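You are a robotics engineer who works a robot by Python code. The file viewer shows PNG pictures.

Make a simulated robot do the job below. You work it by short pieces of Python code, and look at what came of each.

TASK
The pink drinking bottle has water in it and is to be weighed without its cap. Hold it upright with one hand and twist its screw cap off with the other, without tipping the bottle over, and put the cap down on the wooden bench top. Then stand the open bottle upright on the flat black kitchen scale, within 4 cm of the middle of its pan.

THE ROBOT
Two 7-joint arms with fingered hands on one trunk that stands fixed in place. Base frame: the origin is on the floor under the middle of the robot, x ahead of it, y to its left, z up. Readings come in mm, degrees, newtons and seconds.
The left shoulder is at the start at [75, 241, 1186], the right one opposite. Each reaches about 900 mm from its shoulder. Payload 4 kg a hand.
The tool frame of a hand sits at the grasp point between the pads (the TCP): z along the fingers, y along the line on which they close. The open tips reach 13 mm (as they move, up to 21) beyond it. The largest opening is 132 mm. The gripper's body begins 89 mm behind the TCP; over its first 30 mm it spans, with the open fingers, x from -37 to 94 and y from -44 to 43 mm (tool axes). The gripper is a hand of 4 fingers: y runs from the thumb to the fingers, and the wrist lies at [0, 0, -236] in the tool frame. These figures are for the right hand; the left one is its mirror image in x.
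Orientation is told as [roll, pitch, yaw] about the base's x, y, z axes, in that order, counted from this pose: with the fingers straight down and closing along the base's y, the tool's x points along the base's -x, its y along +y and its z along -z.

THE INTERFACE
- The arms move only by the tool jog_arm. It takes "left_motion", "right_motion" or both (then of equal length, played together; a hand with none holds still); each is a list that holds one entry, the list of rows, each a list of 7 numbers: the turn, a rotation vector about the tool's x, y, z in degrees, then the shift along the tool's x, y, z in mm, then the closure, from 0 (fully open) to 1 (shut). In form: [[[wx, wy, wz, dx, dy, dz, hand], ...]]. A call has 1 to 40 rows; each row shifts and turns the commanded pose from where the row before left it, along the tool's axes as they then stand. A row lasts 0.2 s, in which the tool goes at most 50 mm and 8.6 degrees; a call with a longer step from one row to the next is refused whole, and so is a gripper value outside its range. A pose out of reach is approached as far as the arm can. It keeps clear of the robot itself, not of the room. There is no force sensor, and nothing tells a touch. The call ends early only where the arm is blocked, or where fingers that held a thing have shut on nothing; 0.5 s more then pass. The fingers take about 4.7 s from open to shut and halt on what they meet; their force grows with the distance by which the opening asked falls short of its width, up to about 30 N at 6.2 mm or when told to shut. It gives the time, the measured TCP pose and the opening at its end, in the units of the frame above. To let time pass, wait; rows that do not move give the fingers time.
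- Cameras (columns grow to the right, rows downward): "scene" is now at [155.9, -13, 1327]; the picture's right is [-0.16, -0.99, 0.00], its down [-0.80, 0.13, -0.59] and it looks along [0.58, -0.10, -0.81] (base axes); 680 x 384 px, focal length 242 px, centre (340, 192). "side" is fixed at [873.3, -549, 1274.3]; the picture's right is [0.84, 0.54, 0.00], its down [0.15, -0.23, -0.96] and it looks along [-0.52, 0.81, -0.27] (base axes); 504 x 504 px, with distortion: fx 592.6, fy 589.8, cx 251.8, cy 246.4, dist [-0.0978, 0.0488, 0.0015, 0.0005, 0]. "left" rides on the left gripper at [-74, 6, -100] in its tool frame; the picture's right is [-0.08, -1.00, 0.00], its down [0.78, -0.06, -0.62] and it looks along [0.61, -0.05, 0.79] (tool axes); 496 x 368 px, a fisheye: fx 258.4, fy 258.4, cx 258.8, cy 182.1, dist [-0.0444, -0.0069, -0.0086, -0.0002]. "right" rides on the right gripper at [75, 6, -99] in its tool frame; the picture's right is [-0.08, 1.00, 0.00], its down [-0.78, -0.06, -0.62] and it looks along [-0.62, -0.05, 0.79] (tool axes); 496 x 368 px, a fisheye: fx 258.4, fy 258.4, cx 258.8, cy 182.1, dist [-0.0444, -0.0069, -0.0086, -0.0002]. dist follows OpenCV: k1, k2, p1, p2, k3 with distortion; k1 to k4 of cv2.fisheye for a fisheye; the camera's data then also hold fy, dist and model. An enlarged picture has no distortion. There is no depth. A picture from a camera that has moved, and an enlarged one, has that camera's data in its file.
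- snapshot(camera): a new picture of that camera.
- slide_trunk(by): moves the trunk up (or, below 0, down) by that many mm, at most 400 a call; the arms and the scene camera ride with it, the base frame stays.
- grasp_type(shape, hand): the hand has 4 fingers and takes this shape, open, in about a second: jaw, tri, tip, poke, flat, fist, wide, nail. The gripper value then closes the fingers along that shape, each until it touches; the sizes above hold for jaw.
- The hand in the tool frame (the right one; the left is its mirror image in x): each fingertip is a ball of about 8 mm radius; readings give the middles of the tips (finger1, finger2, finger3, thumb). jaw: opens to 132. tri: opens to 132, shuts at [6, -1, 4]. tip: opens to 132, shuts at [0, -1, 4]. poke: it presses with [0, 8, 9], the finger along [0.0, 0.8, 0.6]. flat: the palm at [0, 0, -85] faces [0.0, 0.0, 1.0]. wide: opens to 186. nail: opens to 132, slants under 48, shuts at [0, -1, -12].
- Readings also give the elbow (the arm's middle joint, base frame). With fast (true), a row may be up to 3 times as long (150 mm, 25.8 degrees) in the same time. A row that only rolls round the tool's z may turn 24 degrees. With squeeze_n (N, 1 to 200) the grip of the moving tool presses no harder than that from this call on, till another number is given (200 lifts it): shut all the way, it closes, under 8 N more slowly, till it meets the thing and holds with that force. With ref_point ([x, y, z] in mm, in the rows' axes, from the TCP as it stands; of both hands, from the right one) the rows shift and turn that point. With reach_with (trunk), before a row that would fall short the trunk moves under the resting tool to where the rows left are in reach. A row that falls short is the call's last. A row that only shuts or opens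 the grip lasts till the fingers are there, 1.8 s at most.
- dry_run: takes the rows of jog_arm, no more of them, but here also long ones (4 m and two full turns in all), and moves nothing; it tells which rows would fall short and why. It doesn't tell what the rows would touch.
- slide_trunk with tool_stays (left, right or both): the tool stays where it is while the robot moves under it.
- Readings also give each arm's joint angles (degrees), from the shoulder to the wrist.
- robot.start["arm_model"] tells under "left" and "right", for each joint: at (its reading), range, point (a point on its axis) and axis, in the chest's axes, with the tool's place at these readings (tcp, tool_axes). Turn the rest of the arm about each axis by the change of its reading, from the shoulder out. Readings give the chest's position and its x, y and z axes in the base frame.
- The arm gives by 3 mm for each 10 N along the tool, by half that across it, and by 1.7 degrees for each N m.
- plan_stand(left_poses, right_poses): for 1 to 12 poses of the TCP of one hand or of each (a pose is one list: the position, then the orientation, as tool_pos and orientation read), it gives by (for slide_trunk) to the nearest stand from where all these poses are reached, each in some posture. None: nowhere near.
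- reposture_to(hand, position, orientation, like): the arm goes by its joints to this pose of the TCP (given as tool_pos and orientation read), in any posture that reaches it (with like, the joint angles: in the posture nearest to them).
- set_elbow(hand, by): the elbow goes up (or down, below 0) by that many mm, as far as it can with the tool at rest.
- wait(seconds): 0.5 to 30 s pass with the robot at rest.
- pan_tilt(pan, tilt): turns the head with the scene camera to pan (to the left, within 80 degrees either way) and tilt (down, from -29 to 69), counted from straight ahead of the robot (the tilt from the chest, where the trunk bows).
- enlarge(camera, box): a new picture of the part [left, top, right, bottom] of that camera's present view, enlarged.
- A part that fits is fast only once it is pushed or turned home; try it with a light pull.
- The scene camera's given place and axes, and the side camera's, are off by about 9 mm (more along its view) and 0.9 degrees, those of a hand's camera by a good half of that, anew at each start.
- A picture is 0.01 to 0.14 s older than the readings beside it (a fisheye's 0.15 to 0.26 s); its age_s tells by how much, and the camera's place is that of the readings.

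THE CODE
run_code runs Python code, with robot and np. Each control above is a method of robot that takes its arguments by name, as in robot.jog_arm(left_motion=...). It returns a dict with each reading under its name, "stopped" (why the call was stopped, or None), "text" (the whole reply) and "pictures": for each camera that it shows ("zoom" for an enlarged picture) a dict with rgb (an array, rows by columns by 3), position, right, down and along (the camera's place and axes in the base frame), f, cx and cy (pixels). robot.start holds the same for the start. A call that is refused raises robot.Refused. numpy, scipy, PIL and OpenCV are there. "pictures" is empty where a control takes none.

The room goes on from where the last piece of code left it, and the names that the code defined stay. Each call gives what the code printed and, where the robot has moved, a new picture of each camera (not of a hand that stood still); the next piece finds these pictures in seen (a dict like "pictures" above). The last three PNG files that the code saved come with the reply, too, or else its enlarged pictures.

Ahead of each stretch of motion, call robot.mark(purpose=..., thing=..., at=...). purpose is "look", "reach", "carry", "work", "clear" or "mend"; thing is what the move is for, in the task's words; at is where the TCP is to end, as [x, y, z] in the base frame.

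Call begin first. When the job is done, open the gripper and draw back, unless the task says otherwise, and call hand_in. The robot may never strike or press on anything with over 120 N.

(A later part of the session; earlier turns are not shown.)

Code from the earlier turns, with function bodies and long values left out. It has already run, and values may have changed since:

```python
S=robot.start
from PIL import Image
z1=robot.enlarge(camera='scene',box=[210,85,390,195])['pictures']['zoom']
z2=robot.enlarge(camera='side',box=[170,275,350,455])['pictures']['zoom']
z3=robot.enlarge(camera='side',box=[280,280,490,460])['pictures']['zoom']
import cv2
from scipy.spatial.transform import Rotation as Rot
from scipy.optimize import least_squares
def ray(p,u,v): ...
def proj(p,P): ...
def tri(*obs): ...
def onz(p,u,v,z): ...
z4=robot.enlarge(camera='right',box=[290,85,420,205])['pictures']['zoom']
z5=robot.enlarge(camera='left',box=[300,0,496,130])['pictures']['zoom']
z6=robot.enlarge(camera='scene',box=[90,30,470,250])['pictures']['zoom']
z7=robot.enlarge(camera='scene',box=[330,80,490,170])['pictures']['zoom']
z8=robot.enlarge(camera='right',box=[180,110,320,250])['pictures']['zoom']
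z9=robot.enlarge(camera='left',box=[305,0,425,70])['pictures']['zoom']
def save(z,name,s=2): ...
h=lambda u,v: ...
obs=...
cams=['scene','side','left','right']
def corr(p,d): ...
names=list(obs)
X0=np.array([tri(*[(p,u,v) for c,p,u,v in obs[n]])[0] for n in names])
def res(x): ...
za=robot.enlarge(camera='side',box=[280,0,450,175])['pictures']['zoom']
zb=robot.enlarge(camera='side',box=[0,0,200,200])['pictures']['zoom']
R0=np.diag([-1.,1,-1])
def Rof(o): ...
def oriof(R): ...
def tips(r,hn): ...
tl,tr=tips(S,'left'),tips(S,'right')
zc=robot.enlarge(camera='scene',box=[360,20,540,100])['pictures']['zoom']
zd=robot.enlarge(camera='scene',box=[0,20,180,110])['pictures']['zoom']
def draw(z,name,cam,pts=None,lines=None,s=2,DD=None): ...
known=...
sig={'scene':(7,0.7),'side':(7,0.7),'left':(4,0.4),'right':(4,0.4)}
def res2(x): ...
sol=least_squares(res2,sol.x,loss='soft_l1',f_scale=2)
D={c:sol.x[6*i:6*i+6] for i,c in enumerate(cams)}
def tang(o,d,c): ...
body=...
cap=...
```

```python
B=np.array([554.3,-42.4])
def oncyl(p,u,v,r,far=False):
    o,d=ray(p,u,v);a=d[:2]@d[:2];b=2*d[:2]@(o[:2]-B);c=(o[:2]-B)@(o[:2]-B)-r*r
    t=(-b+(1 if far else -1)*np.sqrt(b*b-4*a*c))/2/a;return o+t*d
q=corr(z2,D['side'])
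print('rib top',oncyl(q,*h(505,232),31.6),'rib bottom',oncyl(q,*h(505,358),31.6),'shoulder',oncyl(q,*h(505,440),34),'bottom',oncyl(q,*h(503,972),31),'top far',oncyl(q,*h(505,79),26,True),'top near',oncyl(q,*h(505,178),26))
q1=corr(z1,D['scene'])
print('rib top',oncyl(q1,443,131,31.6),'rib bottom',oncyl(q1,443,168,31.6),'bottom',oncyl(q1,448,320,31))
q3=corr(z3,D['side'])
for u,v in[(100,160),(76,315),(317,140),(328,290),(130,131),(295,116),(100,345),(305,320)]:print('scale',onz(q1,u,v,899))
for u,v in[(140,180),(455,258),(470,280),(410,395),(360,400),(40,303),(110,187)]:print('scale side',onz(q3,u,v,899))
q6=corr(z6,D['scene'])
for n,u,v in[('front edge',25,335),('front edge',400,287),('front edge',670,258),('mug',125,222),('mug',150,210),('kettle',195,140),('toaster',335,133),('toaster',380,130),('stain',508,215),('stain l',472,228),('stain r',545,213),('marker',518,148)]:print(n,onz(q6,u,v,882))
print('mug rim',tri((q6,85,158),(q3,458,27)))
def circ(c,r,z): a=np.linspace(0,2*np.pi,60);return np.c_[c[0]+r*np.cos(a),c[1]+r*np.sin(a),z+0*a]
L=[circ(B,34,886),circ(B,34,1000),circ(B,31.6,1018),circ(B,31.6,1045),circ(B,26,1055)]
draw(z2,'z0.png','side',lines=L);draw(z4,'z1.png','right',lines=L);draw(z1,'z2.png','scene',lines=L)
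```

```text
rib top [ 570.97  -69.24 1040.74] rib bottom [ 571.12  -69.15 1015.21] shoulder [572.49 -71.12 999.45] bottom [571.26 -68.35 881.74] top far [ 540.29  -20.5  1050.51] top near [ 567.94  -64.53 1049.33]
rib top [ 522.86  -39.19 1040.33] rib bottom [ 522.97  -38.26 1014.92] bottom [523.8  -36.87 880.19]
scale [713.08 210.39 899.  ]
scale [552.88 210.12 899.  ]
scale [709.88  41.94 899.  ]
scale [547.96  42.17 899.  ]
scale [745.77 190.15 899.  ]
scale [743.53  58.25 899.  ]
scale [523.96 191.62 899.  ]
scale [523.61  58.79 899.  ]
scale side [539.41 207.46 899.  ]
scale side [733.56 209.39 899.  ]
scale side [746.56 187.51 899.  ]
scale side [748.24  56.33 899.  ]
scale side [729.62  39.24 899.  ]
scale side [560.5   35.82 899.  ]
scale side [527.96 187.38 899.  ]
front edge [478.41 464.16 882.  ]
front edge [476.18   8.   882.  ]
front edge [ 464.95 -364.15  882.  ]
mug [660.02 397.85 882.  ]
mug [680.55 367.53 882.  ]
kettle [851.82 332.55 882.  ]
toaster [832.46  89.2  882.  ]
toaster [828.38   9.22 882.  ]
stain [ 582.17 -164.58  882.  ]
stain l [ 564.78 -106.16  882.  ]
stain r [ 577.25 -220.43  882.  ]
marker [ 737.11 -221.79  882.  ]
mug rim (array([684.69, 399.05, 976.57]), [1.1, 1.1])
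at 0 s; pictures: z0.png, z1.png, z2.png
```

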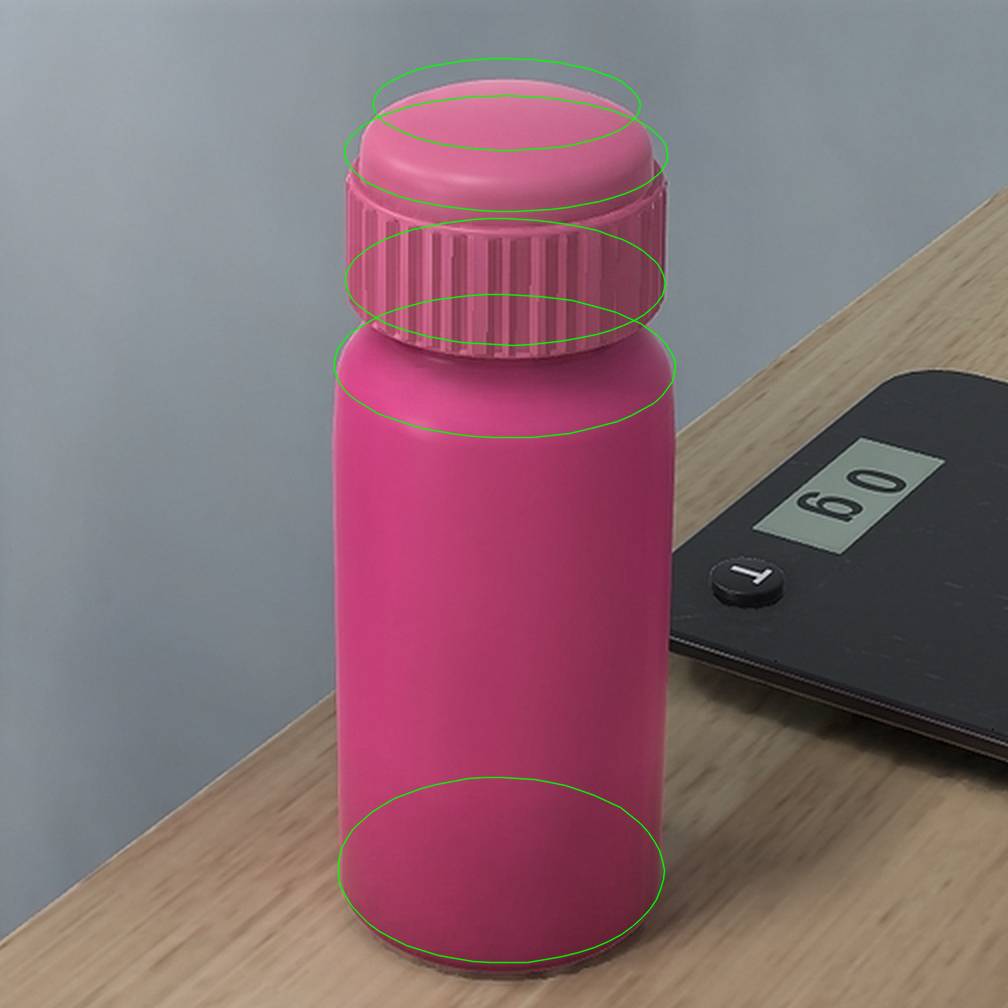

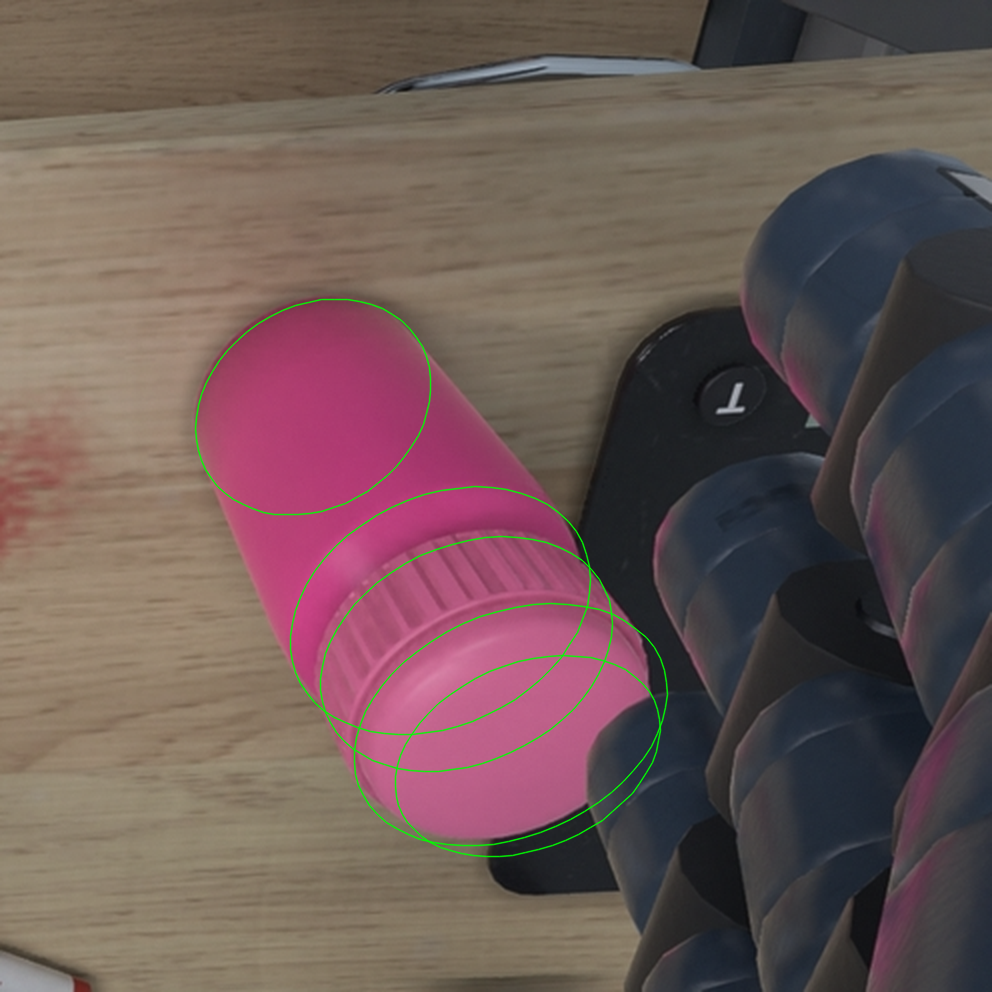

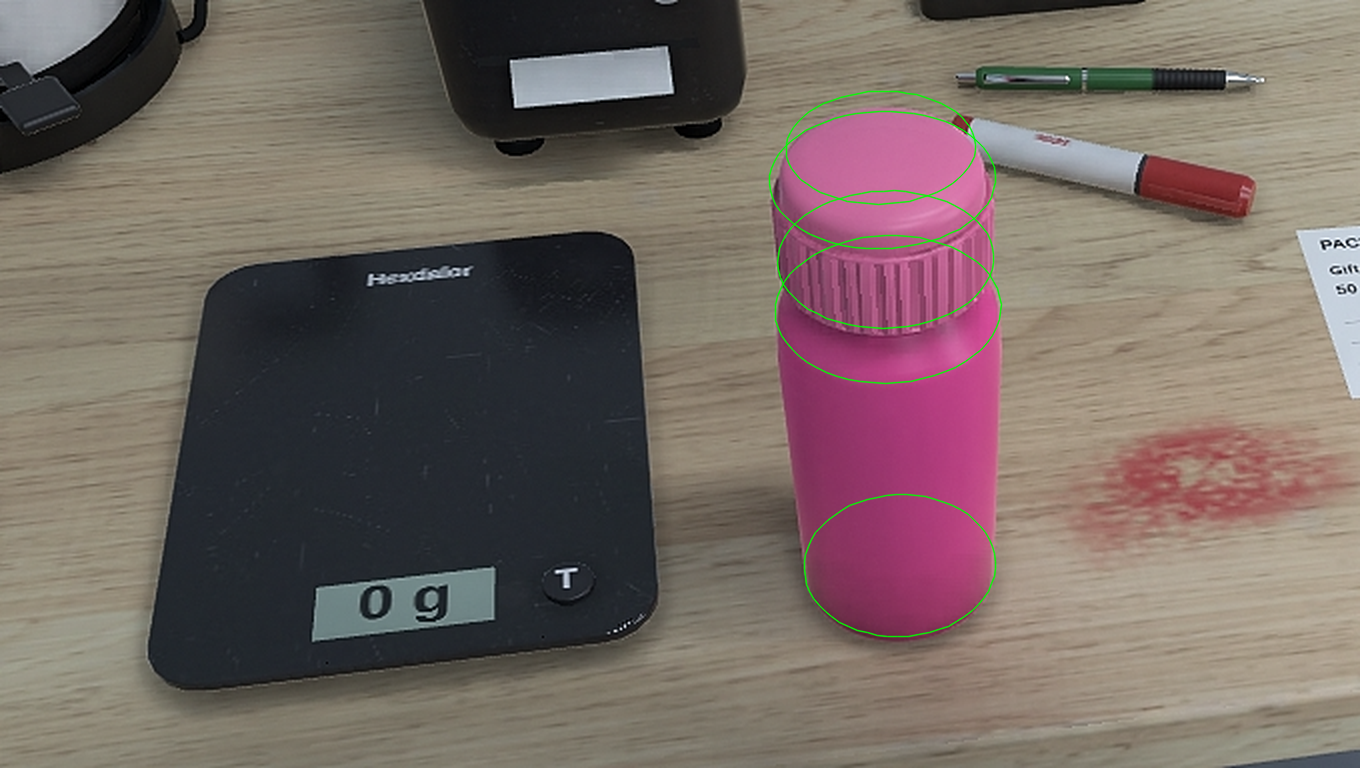

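```python
from scipy.spatial.transform import Slerp
def pose(r,hn): return np.array(r[hn+'_tool_pos'],float),Rof(r[hn+'_orientation'])
def rows_of(p0,R0_,poses):
    out=[];p,R=p0,R0_
    for pn,Rn,g in poses:
        w=np.degrees(Rot.from_matrix(R.T@Rn).as_rotvec());d=R.T@(np.array(pn)-p)
        out.append([float(x) for x in (*w,*d,g)]);p,R=np.array(pn,float),Rn
    return out
def bez(C,t):
    C=[np.array(c,float) for c in C]
    while len(C)>1:C=[a*(1-t)+b*t for a,b in zip(C[:-1],C[1:])]
    return C[0]
def ease(t,a=0.25):
    v=1/(1-a)
    if t<a:return v*t*t/2/a
    if t>1-a:return 1-v*(1-t)**2/2/a
    return v*(t-a/2)
def path(C,Ra,Rb,ga,gb,n,rend=1.0):
    sl=Slerp([0,1],Rot.from_matrix([Ra,Rb]));o=[]
    for i in range(1,n+1):
        t=ease(i/n);tr_=ease(min(1,i/n/rend))
        o.append((bez(C,t),sl(min(1,max(0,tr_))).as_matrix(),ga+(gb-ga)*i/n))
    return o
psi=-45
dirL=np.array([np.cos(np.radians(psi)),np.sin(np.radians(psi)),0])
RL=Rof([0,-90,psi]);print(RL)
GL=np.r_[B,955]+3*dirL
preL=GL-85*dirL
pl,Rl=pose(S,'left');pr,Rr=pose(S,'right')
n=22
PL=path([pl,[450,200,1080],preL-70*dirL+[0,0,10],preL],Rl,RL,0,0,n,0.85)
RR=Rof([0,0,-20])
PR=path([pr,[500,-110,1190],[B[0],B[1],1150]],Rr,RR,0,0.25,n)
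a=robot.dry_run(left_motion=[rows_of(pl,Rl,PL+[(GL,RL,0)])],right_motion=[rows_of(pr,Rr,PR+[(np.r_[B,1040],RR,.25)])])
print(a)
print(robot.plan_stand(left_poses=[[*GL,0,-90,psi],[642,126,973,0,-90,-20]],right_poses=[[*B,1040,0,0,-20],[668,-140,906,0,0,-50]])['text'])
```

```text
[[-0.    0.71  0.71]
 [ 0.    0.71 -0.71]
 [-1.    0.   -0.  ]]
{'stopped': None, 'text': "left hand would fall short: row 4, 5, 6, 7, 8, 9, 10, 11, 12, 13, 14, 15, 16, 17, 18, 19, 20, 21, 22, 23 (row 4: the arm would meet the robot's body; short by 17.0 mm and 6.0 degrees; another posture of the arm reaches the last pose; with reach_with the robot looks for a place from which the rows are in reach)\nleft fingertips at the last pose, as now bent (base frame): [[612.0, 4.0, 978.0], [612.0, 4.0, 955.0], [612.0, 4.0, 932.0], [506.0, -102.0, 955.0]]\nright fingertips at the last pose, as now bent (base frame): [[558.0, 35.0, 1036.0], [580.0, 27.0, 1036.0], [602.0, 20.0, 1036.0], [529.0, -113.0, 1036.0]]", 'left hand would fall short': "row 4, 5, 6, 7, 8, 9, 10, 11, 12, 13, 14, 15, 16, 17, 18, 19, 20, 21, 22, 23 (row 4: the arm would meet the robot's body; short by 17.0 mm and 6.0 degrees; another posture of the arm reaches the last pose; with reach_with the robot looks for a place from which the rows are in reach)", 'left fingertips at the last pose, as now bent (base frame)': [[612.0, 4.0, 978.0], [612.0, 4.0, 955.0], [612.0, 4.0, 932.0], [506.0, -102.0, 955.0]], 'right fingertips at the last pose, as now bent (base frame)': [[558.0, 35.0, 1036.0], [580.0, 27.0, 1036.0], [602.0, 20.0, 1036.0], [529.0, -113.0, 1036.0]], 'pictures': {}}
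by: -100.0
at 0 s; pictures: scene, side
```

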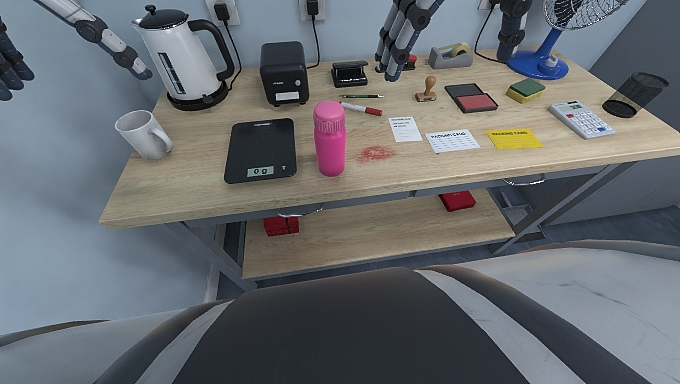

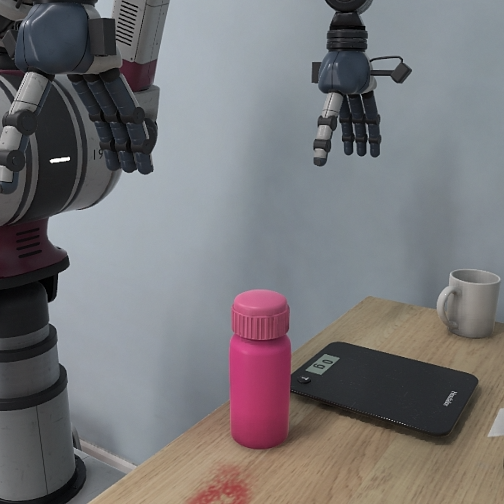

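```python
AM=S['arm_model']
def chest(r): return np.array(r['chest position']),np.array(r['chest axes']).T
def fk(hn,q,ch):
    m=AM[hn];R=np.eye(3);t=np.zeros(3);pts=[]
    for i in range(7):
        a=np.array(m['axis'][i]);a/=np.linalg.norm(a);p=np.array(m['point'][i])
        pts.append(R@p+t)
        Ri=Rot.from_rotvec(a*np.radians(q[i]-m['at'][i])).as_matrix()
        t=R@(p-Ri@p)+t;R=R@Ri
    c,C=ch
    return c+C@(R@np.array(m['tcp'])+t),C@R@np.array(m['tool_axes']).T,np.array(pts)@C.T+c
CH=chest(S)
for hn in('left','right'):
    p,R,pts=fk(hn,S[hn+'_joint angles'],CH);print(p,oriof(R),pts[[1,3,5]])
def ik(hn,p,R,q0,ch,w=0.002):
    rg=np.array(AM[hn]['range'])
    def f(q):
        pp,RR_,_=fk(hn,q,ch)
        return np.r_[pp-p,5*np.degrees(Rot.from_matrix(RR_@R.T).as_rotvec()),w*(q-q0)]
    s=least_squares(f,np.clip(q0,rg[:,0]+1,rg[:,1]-1),bounds=(rg[:,0],rg[:,1]),max_nfev=60)
    return s.x,np.linalg.norm(f(s.x)[:6])
rng=np.random.default_rng(0)
for hn,p,R in[('left',GL,RL),('right',np.r_[B,1040],RR)]:
    rg=np.array(AM[hn]['range'])
    for k in range(14):
        q,e=ik(hn,p,R,rng.uniform(rg[:,0],rg[:,1])*0.8,CH)
        if e<1:print(hn,q.round(),fk(hn,q,CH)[2][3].round())
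```

```text
[ 496.3   281.29 1172.66] [ 0.01 -0.02 -0.01] [[  74.61  241.01 1186.23]
 [ 203.67  198.06 1502.78]
 [ 496.19  281.23 1409.02]]
[ 425.03 -174.84 1195.01] [-0.01  0.09  0.09] [[  74.8  -241.39 1186.23]
 [ 186.12 -378.34 1482.24]
 [ 425.43 -174.77 1431.33]]
left [ 26.  26. 131. 115.  -3.  19. -56.] [201. 372. 894.]
left [ 70.  36.  78. 115. -49.  42.  23.] [ 336.  421. 1052.]
left [ 75.  35.  72. 115. -49.  45.  27.] [ 348.  416. 1071.]
left [ 38.  33. 115. 115. -30.  23. -18.] [248. 407. 939.]
left [ 91.  27.  51. 115. -48.  59.  41.] [ 388.  378. 1144.]
left [  95.   25.   47.  115.  132.  -62. -135.] [ 395.  365. 1161.]
left [  86.   31.   58.  115.  131.  -54. -143.] [ 376.  394. 1121.]
left [  93.   26.   49.  115.  132.  -60. -137.] [ 391.  373. 1151.]
left [ 71.  36.  76. 115. -49.  43.  24.] [ 339.  420. 1056.]
left [ 43.  35. 109. 115. 144. -26. 172.] [264. 415. 957.]
right [142.  -1.  34.  85. 153.  59. 151.] [ 331. -220. 1416.]
right [144.  -4.  30.  85. 160.  57. 147.] [ 322. -203. 1423.]
right [149. -17.  14.  85.   6. -55. -52.] [ 291. -132. 1431.]
right [115.  18.  77.  85. -71. -85.  -5.] [ 394. -317. 1293.]
right [127.  13.  60.  85. -57. -74. -11.] [ 374. -295. 1349.]
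right [133.   9.  51.  85. 133.  68. 164.] [ 359. -272. 1378.]
right [ 151.  -23.    8.   85. -163.   57.  121.] [ 280. -103. 1426.]
right [ 151.  -23.    8.   85. -163.   57.  121.] [ 280. -103. 1426.]
at 0 s; pictures: none, as the robot has not moved
```

```python
q0=np.array(S['left_joint angles'])
pre=GL-150*dirL+[0,0,35]
print(pre)
for like in([70,36,78,115,-49,42,23],[86,31,58,115,131,-54,-143],[91,27,51,115,-48,59,41]):
    q1_,e=ik('left',pre,RL,np.array(like,float),CH);print(q1_,e)
    for t in np.linspace(0,1,11):
        p,R,pts=fk('left',q0+(q1_-q0)*t,CH)
        u=(pre-pl)/np.linalg.norm(pre-pl);dv=p-pl;s_=np.clip(dv@u,0,np.linalg.norm(pre-pl))
        print(' ',p.round(),R[:,2],'elb',pts[3].round(),'wr',pts[5].round(),round(np.linalg.norm(dv-u*s_)))
```

```text
[450.36  61.54 990.  ]
[ 67.98  61.16  72.74 139.49 -57.67  43.1   21.71] 0.0006360005141831716
  [ 496.  281. 1173.] [ 0.  0. -1.] elb [ 204.  198. 1503.] wr [ 496.  281. 1409.] 1
  [ 498.  264. 1065.] [-0.1  -0.03 -1.  ] elb [ 259.  235. 1477.] wr [ 521.  270. 1300.] 72
  [482. 230. 971.] [-0.16 -0.09 -0.98] elb [ 306.  272. 1440.] wr [ 518.  252. 1203.] 123
  [453. 182. 898.] [-0.18 -0.21 -0.96] elb [ 342.  309. 1392.] wr [ 496.  232. 1125.] 148
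  [420. 125. 851.] [-0.18 -0.37 -0.91] elb [ 366.  345. 1338.] wr [ 463.  213. 1066.] 156
  [394.  67. 832.] [-0.14 -0.55 -0.82] elb [ 375.  380. 1282.] wr [ 426.  198. 1027.] 168
  [380.  18. 840.] [-0.04 -0.72 -0.69] elb [ 370.  414. 1227.] wr [ 391.  189. 1003.] 171
  [384. -12. 867.] [ 0.11 -0.85 -0.52] elb [ 351.  446. 1177.] wr [359. 188. 991.] 157
  [403. -15. 906.] [ 0.3  -0.89 -0.34] elb [ 321.  476. 1136.] wr [331. 196. 986.] 123
  [428.  11. 948.] [ 0.52 -0.84 -0.16] elb [ 283.  503. 1106.] wr [306. 210. 986.] 70
  [450.  62. 990.] [ 0.71 -0.71  0.  ] elb [ 239.  528. 1090.] wr [283. 229. 990.] 0
[  93.25   52.49   43.78  139.5   119.71  -57.92 -146.8 ] 0.002043677207418402
  [ 496.  281. 1173.] [ 0.  0. -1.] elb [ 204.  198. 1503.] wr [ 496.  281. 1409.] 1
  [ 480.  213. 1099.] [-0.14 -0.3  -0.94] elb [ 246.  231. 1485.] wr [ 514.  283. 1322.] 13
  [ 455.  146. 1054.] [-0.25 -0.56 -0.79] elb [ 283.  265. 1459.] wr [ 514.  278. 1241.] 13
  [ 432.   89. 1034.] [-0.29 -0.77 -0.57] elb [ 315.  298. 1427.] wr [ 500.  270. 1170.] 31
  [ 417.   44. 1031.] [-0.25 -0.91 -0.34] elb [ 338.  331. 1389.] wr [ 475.  259. 1110.] 55
  [ 413.   15. 1036.] [-0.13 -0.98 -0.12] elb [ 354.  363. 1347.] wr [ 444.  248. 1064.] 76
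  [ 418.    2. 1042.] [ 0.04 -1.    0.05] elb [ 360.  393. 1304.] wr [ 409.  238. 1031.] 85
  [ 430.    3. 1042.] [ 0.23 -0.96  0.14] elb [ 358.  423. 1261.] wr [ 375.  230. 1008.] 81
  [ 442.   15. 1033.] [ 0.42 -0.89  0.16] elb [ 346.  451. 1221.] wr [342. 226. 995.] 64
  [ 450.   36. 1015.] [ 0.59 -0.8   0.11] elb [ 326.  477. 1185.] wr [311. 225. 990.] 36
  [450.  62. 990.] [ 0.71 -0.71  0.  ] elb [ 299.  501. 1155.] wr [283. 229. 990.] 0
[ 98.86  48.21  36.81 139.49 -60.33  63.1   36.58] 0.0011358686450386223
  [ 496.  281. 1173.] [ 0.  0. -1.] elb [ 204.  198. 1503.] wr [ 496.  281. 1409.] 1
  [ 511.  291. 1091.] [-0.01  0.03 -1.  ] elb [ 243.  229. 1487.] wr [ 512.  285. 1327.] 72
  [ 516.  286. 1014.] [ 0.01  0.02 -1.  ] elb [ 278.  261. 1464.] wr [ 512.  282. 1250.] 130
  [513. 265. 945.] [ 0.06 -0.05 -1.  ] elb [ 308.  292. 1435.] wr [ 499.  276. 1181.] 169
  [503. 230. 890.] [ 0.11 -0.16 -0.98] elb [ 332.  322. 1400.] wr [ 477.  267. 1122.] 188
  [489. 183. 855.] [ 0.18 -0.31 -0.93] elb [ 349.  352. 1363.] wr [ 447.  257. 1075.] 186
  [474. 133. 842.] [ 0.26 -0.48 -0.84] elb [ 358.  381. 1323.] wr [ 413.  247. 1039.] 166
  [461.  88. 853.] [ 0.35 -0.64 -0.68] elb [ 359.  409. 1282.] wr [ 379.  239. 1015.] 140
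  [454.  56. 885.] [ 0.46 -0.75 -0.48] elb [ 353.  436. 1243.] wr [345. 233. 999.] 105
  [451.  46. 934.] [ 0.58 -0.77 -0.24] elb [ 339.  461. 1207.] wr [313. 229. 991.] 58
  [450.  62. 990.] [ 0.71 -0.71  0.  ] elb [ 318.  485. 1176.] wr [283. 229. 990.] 0
at 0 s; pictures: none, as the robot has not moved
```

```python
for kw in[dict(left_poses=[[*GL,0,-90,psi]]),dict(left_poses=[[642,126,973,0,-90,-20]]),dict(left_poses=[[*preL,0,-90,psi]]),dict(right_poses=[[*B,1040,0,0,-20]]),dict(right_poses=[[668,-140,906,0,0,-50]]),dict(right_poses=[[535,-255,906,0,0,-50]]),dict(right_poses=[[*B,1100,0,0,-20]])]:
    print(kw,robot.plan_stand(**{k:[[float(x) for x in v[0]]] for k,v in kw.items()})['text'])
pre=GL-100*dirL+[0,0,8]
qe,e=ik('left',pre,RL,np.array([86,31,58,115,131,-54,-143.]),CH);print(qe)
n=22
PL=[]
for i in range(1,n+1):
    t=ease(i/n);p,R,_=fk('left',q0+(qe-q0)*t,CH);PL.append((p,Rot.from_matrix(R).as_matrix(),0))
    print(p.round(),oriof(R).round())
print(robot.dry_run(left_motion=[rows_of(pl,Rl,PL+[(GL,RL,0)])])['text'])
```

```text
{'left_poses': [[np.float64(556.4213203435596), np.float64(-44.521320343559644), np.float64(955.0), 0, -90, -45]]} by: 0.0
{'left_poses': [[642, 126, 973, 0, -90, -20]]} by: 0.0
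{'left_poses': [[np.float64(496.31724394270304), np.float64(15.58275605729689), np.float64(955.0), 0, -90, -45]]} by: 0.0
{'right_poses': [[np.float64(554.3), np.float64(-42.4), 1040, 0, 0, -20]]} by: 0.0
{'right_poses': [[668, -140, 906, 0, 0, -50]]} by: -100.0
{'right_poses': [[535, -255, 906, 0, 0, -50]]} by: 0.0
{'right_poses': [[np.float64(554.3), np.float64(-42.4), 1100, 0, 0, -20]]} by: -100.0
[  86.73   44.76   51.31  130.18  122.75  -57.19 -146.34]
[ 496.  277. 1168.] [-1.  0. -1.]
[ 496.  265. 1154.] [-4.  1. -5.]
[ 493.  244. 1132.] [ -9.   3. -11.]
[ 488.  214. 1105.] [-16.   2. -18.]
[ 478.  177. 1077.] [-26.  -0. -27.]
[ 464.  135. 1052.] [-36.  -7. -34.]
[ 450.   95. 1035.] [-45. -16. -38.]
[ 439.   59. 1027.] [-53. -26. -39.]
[ 430.   29. 1024.] [-61. -36. -36.]
[ 426.    4. 1026.] [-69. -45. -29.]
[ 426.  -14. 1029.] [-79. -54. -18.]
[ 430.  -26. 1032.] [-89. -60.  -4.]
[ 437.  -33. 1033.] [-101.  -64.   13.]
[ 447.  -33. 1032.] [-111.  -68.   30.]
[ 457.  -29. 1027.] [-120.  -70.   46.]
[ 468.  -21. 1017.] [-125.  -73.   59.]
[ 476.  -10. 1005.] [-129.  -77.   70.]
[482.   2. 991.] [-131.  -81.   77.]
[484.  12. 980.] [-131.  -85.   82.]
[485.  20. 971.] [-132.  -88.   85.]
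[486.  25. 965.] [-132.  -89.   87.]
[486.  26. 963.] [  87.  -90. -132.]
every row is in reach
left fingertips at the last pose, as now bent (base frame): [[612.0, 4.0, 978.0], [612.0, 4.0, 955.0], [612.0, 4.0, 932.0], [506.0, -102.0, 955.0]]
at 0 s; pictures: scene, side
```

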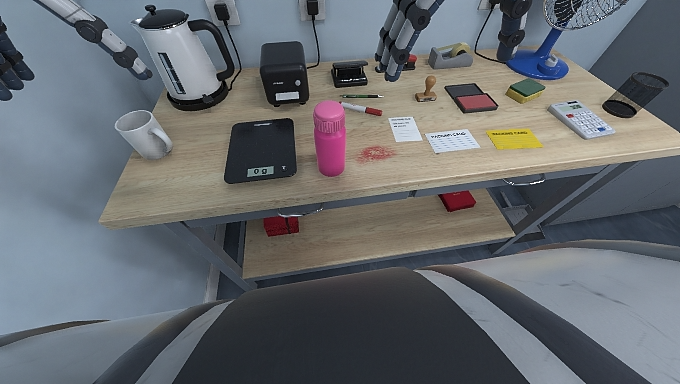

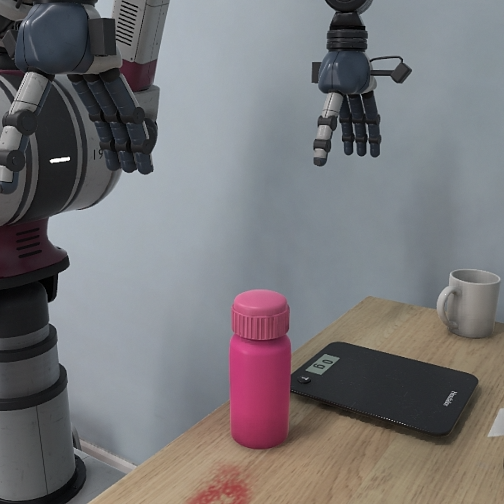

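```python
n=20
for C in([pl,[475,130,1030],pre],[pl,[470,150,1020],pre-40*dirL+[0,0,15],pre],[pl,[490,170,1050],[430,50,1000],pre]):
    PL=path(C,Rl,RL,0,0,n)
    Rs=Rof([0,-90,-25])
    print(robot.dry_run(left_motion=[rows_of(pl,Rl,PL+[(GL,RL,0),(GL+[0,0,40],RL,0),([642,126,995],Rs,0),([642,126,973],Rs,0),([520,183,985],Rs,0)])])['text'])
for y0 in(-20,0):
  RR=Rof([0,0,y0])
  PR=path([pr,[500,-100,1190],[B[0],B[1],1160],[B[0],B[1],1110]],Rr,RR,0,0.25,10)
  PR+=[(np.r_[B,1040],RR,.25)]+[(np.r_[B,1040],Rof([0,0,y0+a]),.25) for a in range(20,341,20)]
  print(y0,robot.dry_run(right_motion=[rows_of(pr,Rr,PR)])['text'])
```

```text
left hand would fall short: row 4, 5, 6, 7, 8, 9, 10, 11, 12, 13, 14, 15, 16, 17, 18, 19, 20, 21, 22, 23, 24, 25 (row 4: the arm would meet the robot's body; short by 16.0 mm and 4.0 degrees; another posture of the arm reaches the last pose; with reach_with the robot looks for a place from which the rows are in reach)
left fingertips at the last pose, as now bent (base frame): [[555.0, 247.0, 1008.0], [555.0, 247.0, 985.0], [555.0, 247.0, 962.0], [491.0, 112.0, 985.0]]
left hand would fall short: row 4, 5, 6, 7, 8, 9, 10, 11, 12, 13, 14, 15, 16, 17, 18, 19, 20, 21, 22, 23, 24, 25 (row 4: the arm would meet the robot's body; short by 22.0 mm and 4.0 degrees; another posture of the arm reaches the last pose; with reach_with the robot looks for a place from which the rows are in reach)
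left fingertips at the last pose, as now bent (base frame): [[555.0, 247.0, 1008.0], [555.0, 247.0, 985.0], [555.0, 247.0, 962.0], [491.0, 112.0, 985.0]]
left hand would fall short: row 4, 5, 6, 7, 8, 9, 10, 11, 12, 13, 14, 15, 16, 17, 18, 19, 20, 21, 22, 23, 24, 25 (row 4: the arm would meet the robot's body; short by 15.0 mm and 3.0 degrees; another posture of the arm reaches the last pose; with reach_with the robot looks for a place from which the rows are in reach)
left fingertips at the last pose, as now bent (base frame): [[555.0, 247.0, 1008.0], [555.0, 247.0, 985.0], [555.0, 247.0, 962.0], [491.0, 112.0, 985.0]]
-20 every row is in reach
right fingertips at the last pose, as now bent (base frame): [[584.0, 29.0, 1036.0], [602.0, 14.0, 1035.0], [620.0, 0.0, 1035.0], [506.0, -100.0, 1036.0]]
0 right hand would fall short: row 28 (row 28: joint 7 at its end (1 is at the shoulder); short by 0.0 mm and 10.0 degrees; another posture of the arm reaches the last pose; with reach_with the robot looks for a place from which the rows are in reach)
right fingertips at the last pose, as now bent (base frame): [[558.0, 35.0, 1036.0], [580.0, 27.0, 1035.0], [601.0, 19.0, 1035.0], [529.0, -113.0, 1036.0]]
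at 0 s; pictures: scene, side
```

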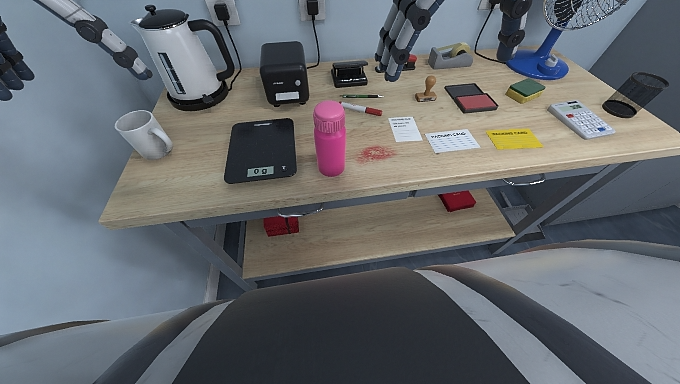

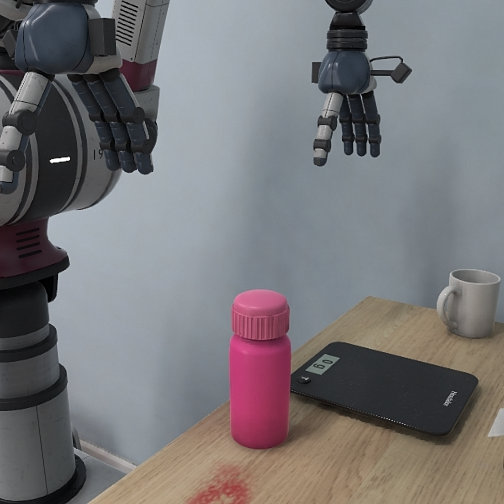

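```python
tail=[(GL,RL,0),(GL+[0,0,40],RL,0),([642,126,995],Rs,0),([642,126,973],Rs,0),([520,183,985],Rs,0)]
def fkpath(n,blend):
    o=[]
    for i in range(1,n+1):
        t=ease(i/n);p,R,_=fk('left',q0+(qe-q0)*t,CH);R=Rot.from_matrix(R).as_matrix()
        p=p+(1-t)*(pl-fk('left',q0,CH)[0])
        pb=bez([pl,[490,130,1010],[430,60,1010],pre],t)
        o.append((p*(1-blend)+pb*blend,R,0))
    o[-1]=(pre,RL,0)
    return o
for b in(0,0.5,1):
    PL=fkpath(22,b)
    print(b,robot.dry_run(left_motion=[rows_of(pl,Rl,PL+tail)])['text'].split('\n')[0])
sl=Slerp([0,1],Rot.from_matrix([Rl,RL]))
def lagpath(n,lag):
    return [(bez([pl,[510,190,1020],[450,75,1000],pre],ease(i/n)),sl(min(1,ease(max(0,(i/n-lag)/(1-lag))))).as_matrix(),0) for i in range(1,n+1)]
for lag in(0.1,0.2,0.3):
    PL=lagpath(24,lag)
    print(lag,robot.dry_run(left_motion=[rows_of(pl,Rl,PL+tail)])['text'].split('\n')[0])
```

```text
0 every row is in reach
0.5 every row is in reach
1 every row is in reach
0.1 left hand would fall short: row 9, 10, 11, 12, 13, 14, 15, 16, 17, 18, 19, 20, 21, 22, 23, 24, 25, 26, 27 (row 9: the arm would meet the robot's body; short by 19.0 mm and 5.0 degrees; another posture of the arm reaches the last pose; with reach_with the robot looks for a place from which the rows are in reach)
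0.2 left hand would fall short: row 15, 16, 17, 18, 19, 20, 21, 22, 23 (row 15: joint 4 at its end (1 is at the shoulder); short by 8.0 mm and 4.0 degrees; another posture of the arm reaches the last pose; with reach_with the robot looks for a place from which the rows are in reach)
0.3 left hand would fall short: row 16, 17, 18, 19, 20, 21, 22 (row 16: joint 4 at its end (1 is at the shoulder); short by 4.0 mm and 2.0 degrees; another posture of the arm reaches the last pose; with reach_with the robot looks for a place from which the rows are in reach)
at 0 s; pictures: scene, side
```

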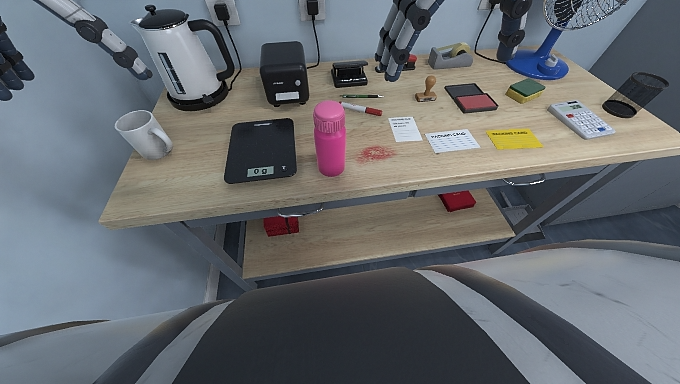

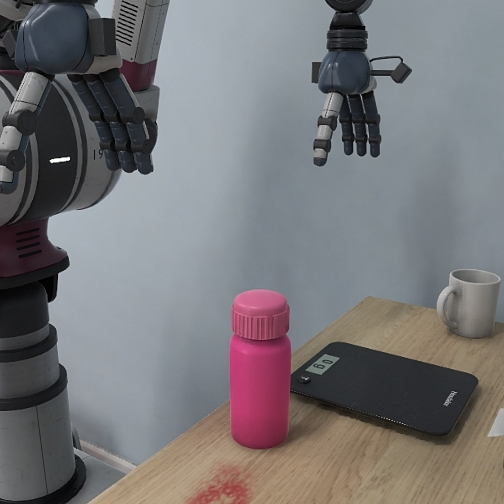

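```python
n=22
PL=fkpath(n,1)
RR=Rof([0,0,-20])
PR=path([pr,[490,-110,1190],[B[0],B[1],1160],[B[0],B[1],1100]],Rr,RR,0,0.27,n)
rl,rr=rows_of(pl,Rl,PL),rows_of(pr,Rr,PR)
for r in(rl,rr):
    r=np.array(r);print(np.linalg.norm(r[:,:3],axis=1).max(),np.linalg.norm(r[:,3:6],axis=1).max())
box=np.array([[x,y,z] for x in(-40,40) for y in(-88,88) for z in(-60,15)]+[[x,y,z] for x in(-94,45) for y in(-45,45) for z in(-280,-89)])
for p,R,g in PL:
    Q=p+box@R.T;print(p.round(),R[:,2],round(Q[:,2].min()),round(np.linalg.norm(Q[:,:2]-B,axis=1).min()-34))
print(robot.dry_run(left_motion=[rl],right_motion=[rr])['text'])
```

```text
14.495798987983367 30.44813813796181
1.2121362093830608 16.12817308900813
[ 498.  280. 1170.] [-0.01 -0.02 -1.  ] 1153 200
[ 497.  272. 1162.] [-0.03 -0.07 -1.  ] 1140 190
[ 496.  260. 1150.] [-0.07 -0.15 -0.99] 1119 177
[ 495.  244. 1133.] [-0.13 -0.26 -0.96] 1092 162
[ 492.  224. 1114.] [-0.19 -0.39 -0.9 ] 1062 150
[ 488.  202. 1094.] [-0.25 -0.54 -0.8 ] 1026 144
[ 484.  180. 1076.] [-0.29 -0.68 -0.68] 995 144
[ 480.  160. 1060.] [-0.3  -0.79 -0.54] 971 148
[ 476.  142. 1046.] [-0.28 -0.88 -0.39] 955 127
[ 472.  125. 1035.] [-0.23 -0.94 -0.25] 945 105
[ 468.  110. 1024.] [-0.16 -0.98 -0.12] 939 91
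[ 465.   96. 1016.] [-0.06 -1.   -0.01] 937 83
[ 463.   83. 1008.] [ 0.05 -1.    0.08] 925 77
[ 462.   71. 1000.] [ 0.17 -0.98  0.14] 904 69
[463.  60. 994.] [ 0.3  -0.94  0.17] 891 67
[465.  51. 987.] [ 0.41 -0.89  0.17] 886 69
[469.  42. 980.] [ 0.52 -0.84  0.14] 889 73
[474.  36. 974.] [ 0.6  -0.79  0.1 ] 896 78
[478.  31. 970.] [ 0.65 -0.76  0.06] 904 82
[482.  28. 966.] [ 0.68 -0.73  0.03] 912 84
[485.  27. 964.] [ 0.7  -0.71  0.01] 916 86
[486.  26. 963.] [ 0.71 -0.71 -0.  ] 918 86
every row is in reach
left fingertips at the last pose, as now bent (base frame): [[541.0, 75.0, 986.0], [541.0, 75.0, 963.0], [541.0, 75.0, 940.0], [435.0, -31.0, 963.0]]
right fingertips at the last pose, as now bent (base frame): [[558.0, 35.0, 1095.0], [580.0, 27.0, 1095.0], [602.0, 19.0, 1095.0], [529.0, -113.0, 1096.0]]
at 0 s; pictures: scene, side
```

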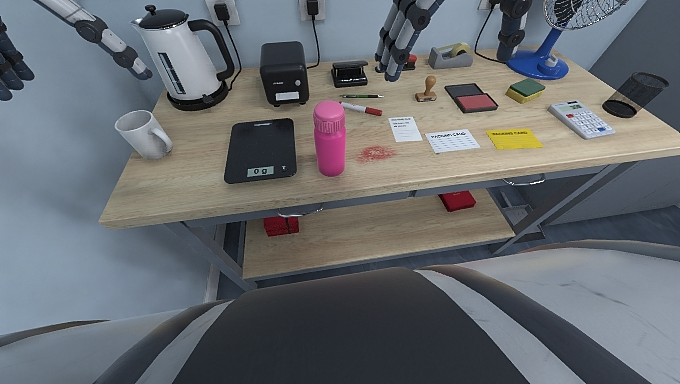

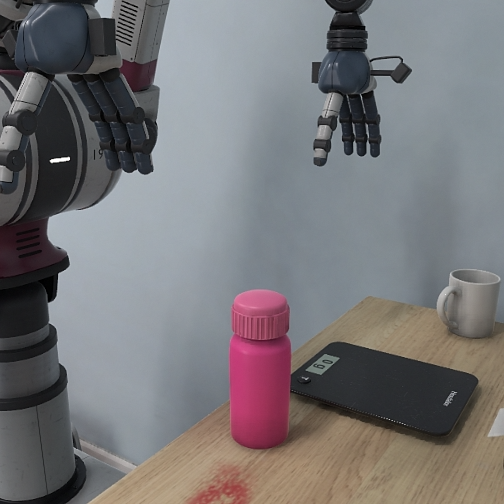

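```python
def sl2(A,B_,t): return A@Rot.from_rotvec(Rot.from_matrix(A.T@B_).as_rotvec()*t).as_matrix()
def rbez(C,t):
    while len(C)>1:C=[sl2(a,b,t) for a,b in zip(C[:-1],C[1:])]
    return C[0]
def curve(Cp,Cr,ga,gb,n,a=0.2):
    ts=np.linspace(0,1,200);ps=[bez(Cp,t) for t in ts];Rs_=[rbez(Cr,t) for t in ts]
    ds=[np.hypot(np.linalg.norm(ps[i+1]-ps[i])/50,np.degrees(Rot.from_matrix(Rs_[i].T@Rs_[i+1]).magnitude())/8.6) for i in range(199)]
    s=np.r_[0,np.cumsum(ds)];s/=s[-1]
    o=[]
    for i in range(1,n+1):
        t=np.interp(ease(i/n,a),s,ts);o.append((bez(Cp,t),rbez(Cr,t),ga+(gb-ga)*i/n))
    return o
def mx(r): r=np.array(r);return np.linalg.norm(r[:,:3],axis=1).max().round(1),np.linalg.norm(r[:,3:6],axis=1).max().round(1)
for om in([-30,-20,-30],[-45,-10,-40],[-50,-15,-50],[-60,-15,-50],[-30,-30,-70]):
    PL=curve([pl,[490,130,1020],[440,65,1000],pre],[Rl,Rof(om),RL],0,0,26)
    print(om,mx(rows_of(pl,Rl,PL)),robot.dry_run(left_motion=[rows_of(pl,Rl,PL+tail)])['text'].split('\n')[0])
```

```text
[-30, -20, -30] (np.float64(5.8), np.float64(24.3)) every row is in reach
[-45, -10, -40] (np.float64(6.3), np.float64(24.3)) every row is in reach
[-50, -15, -50] (np.float64(6.6), np.float64(22.9)) every row is in reach
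[-60, -15, -50] (np.float64(6.8), np.float64(22.6)) every row is in reach
[-30, -30, -70] (np.float64(6.5), np.float64(20.7)) every row is in reach
at 0 s; pictures: scene, side
```

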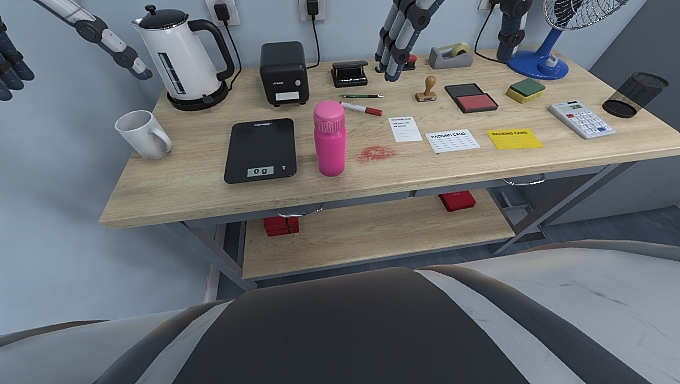

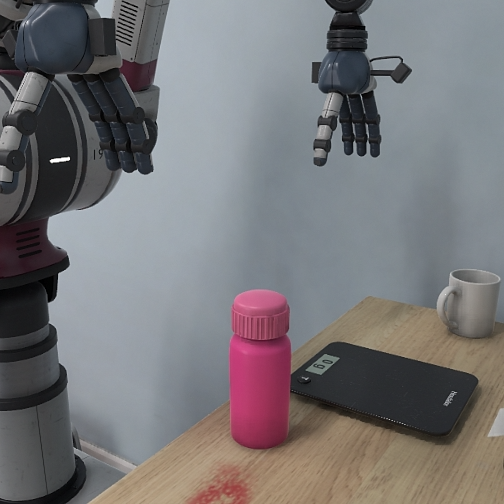

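```python
n=22
PL=curve([pl,[490,130,1020],[440,65,1000],pre],[Rl,Rof([-40,-15,-38]),RL],0,0.1,n)
PR=curve([pr,[490,-110,1190],[B[0],B[1],1160],[B[0],B[1],1100]],[Rr,RR],0,0.27,n)
rl,rr=rows_of(pl,Rl,PL),rows_of(pr,Rr,PR)
zmin=min((p+box@R.T)[:,2].min() for p,R,g in PL)
txt=robot.dry_run(left_motion=[rl],right_motion=[rr])['text']
print(mx(rl),mx(rr),zmin,txt)
assert txt.startswith('every') and zmin>912
robot.mark(purpose='reach',thing='pink drinking bottle',at=[float(x) for x in GL])
last=robot.jog_arm(left_motion=[rl],right_motion=[rr]);print(last['text'])
cmd={'left':PL[-1],'right':PR[-1]}
```

```text
(np.float64(7.2), np.float64(28.0)) (np.float64(1.4), np.float64(13.2)) 917.9999999999999 every row is in reach
left fingertips at the last pose, as now bent (base frame): [[541.0, 74.0, 986.0], [541.0, 74.0, 963.0], [541.0, 74.0, 940.0], [435.0, -31.0, 963.0]]
right fingertips at the last pose, as now bent (base frame): [[558.0, 35.0, 1096.0], [580.0, 27.0, 1096.0], [602.0, 19.0, 1096.0], [529.0, -113.0, 1096.0]]
t: 4.8
left_tool_pos: [486.1, 24.5, 963.2]
left_orientation: [89.8, -89.8, -134.6]
left_gripper_width: 117.5
left_shape: jaw
left_fingertips: [[-22.8, 68.2, 5.3], [0.0, 68.7, 5.7], [23.1, 68.0, 5.8], [-0.1, -68.4, 4.1]]
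left_joint angles: [73.5, 49.9, 66.8, 130.3, -56.6, 48.2, 25.6]
left_elbow: [294.2, 487.8, 1085.0]
right_tool_pos: [555.0, -43.3, 1101.2]
right_orientation: [0.1, 0.1, -19.9]
right_gripper_width: 96.5
right_shape: jaw
right_fingertips: [[23.0, 56.3, 4.5], [-0.2, 56.0, 5.0], [-23.5, 55.8, 4.8], [0.4, -57.4, 3.0]]
right_joint angles: [139.9, 7.1, 47.9, 81.3, 141.9, 72.1, 158.1]
right_elbow: [336.3, -257.6, 1411.1]
left joints allow a turn about the tool's z of: [250.0, -250.0]
right joints allow a turn about the tool's z of: [20.0, -340.0]
trunk travel left (down, up): [-200.0, 151.0]
chest position: [55.0, -0.3, 1187.9]
chest axes: [[0.9951, 0.0, -0.0987], [0.0, 1.0, 0.0001], [0.0987, -0.0001, 0.9951]]
head pan, tilt: [-9.3, 53.8]
at 5 s; pictures: scene, right, left, side
```

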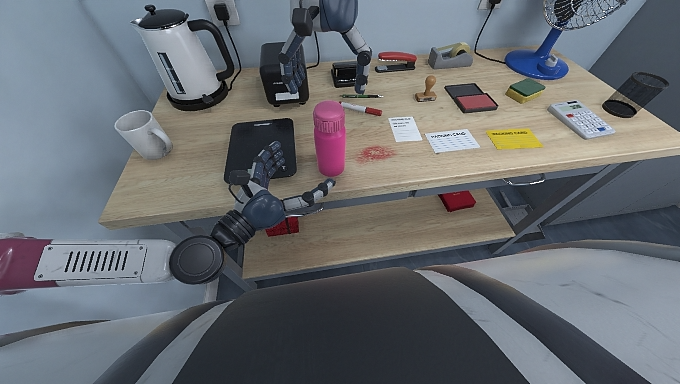

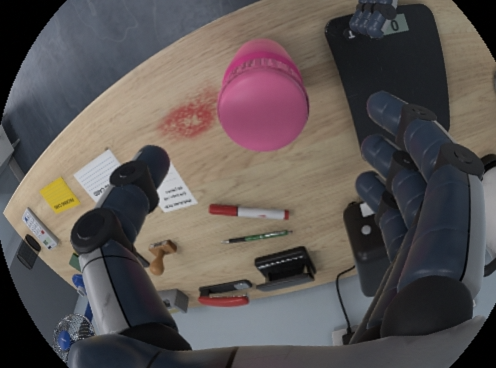

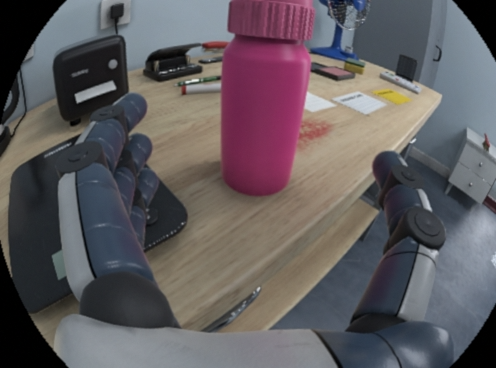

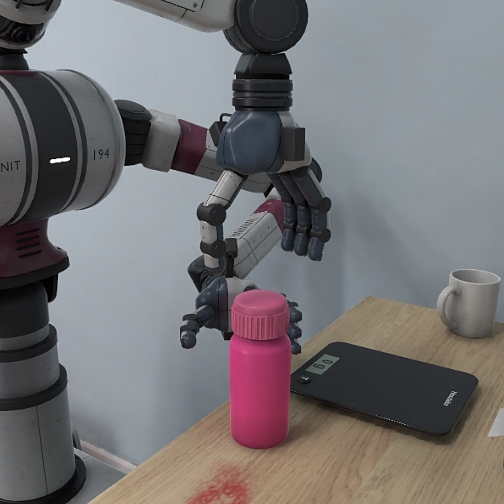

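```python
def Dnow(r):
    DD=dict(D)
    for hn,R_ in(('left',Rl),('right',Rr)):
        M=pose(r,hn)[1]@R_.T;DD[hn]=np.r_[M@D[hn][:3],M@D[hn][3:]]
    return DD
DD=Dnow(last)
L=[circ(B,34,887),circ(B,34,998),circ(B,31.6,1015),circ(B,31.6,1040.5),circ(B,26,1050)]
y1=robot.enlarge(camera='right',box=[190,20,340,170])['pictures']['zoom']
y2=robot.enlarge(camera='left',box=[160,0,370,210])['pictures']['zoom']
y3=robot.enlarge(camera='side',box=[160,180,350,370])['pictures']['zoom']
draw(y1,'z0.png','right',lines=L,DD=DD);draw(y2,'z1.png','left',lines=L,DD=DD);draw(y3,'z2.png','side',pts=np.r_[tips(last,'left'),tips(last,'right')],lines=L)
```

```text
at 5 s; pictures: z0.png, z1.png, z2.png
```

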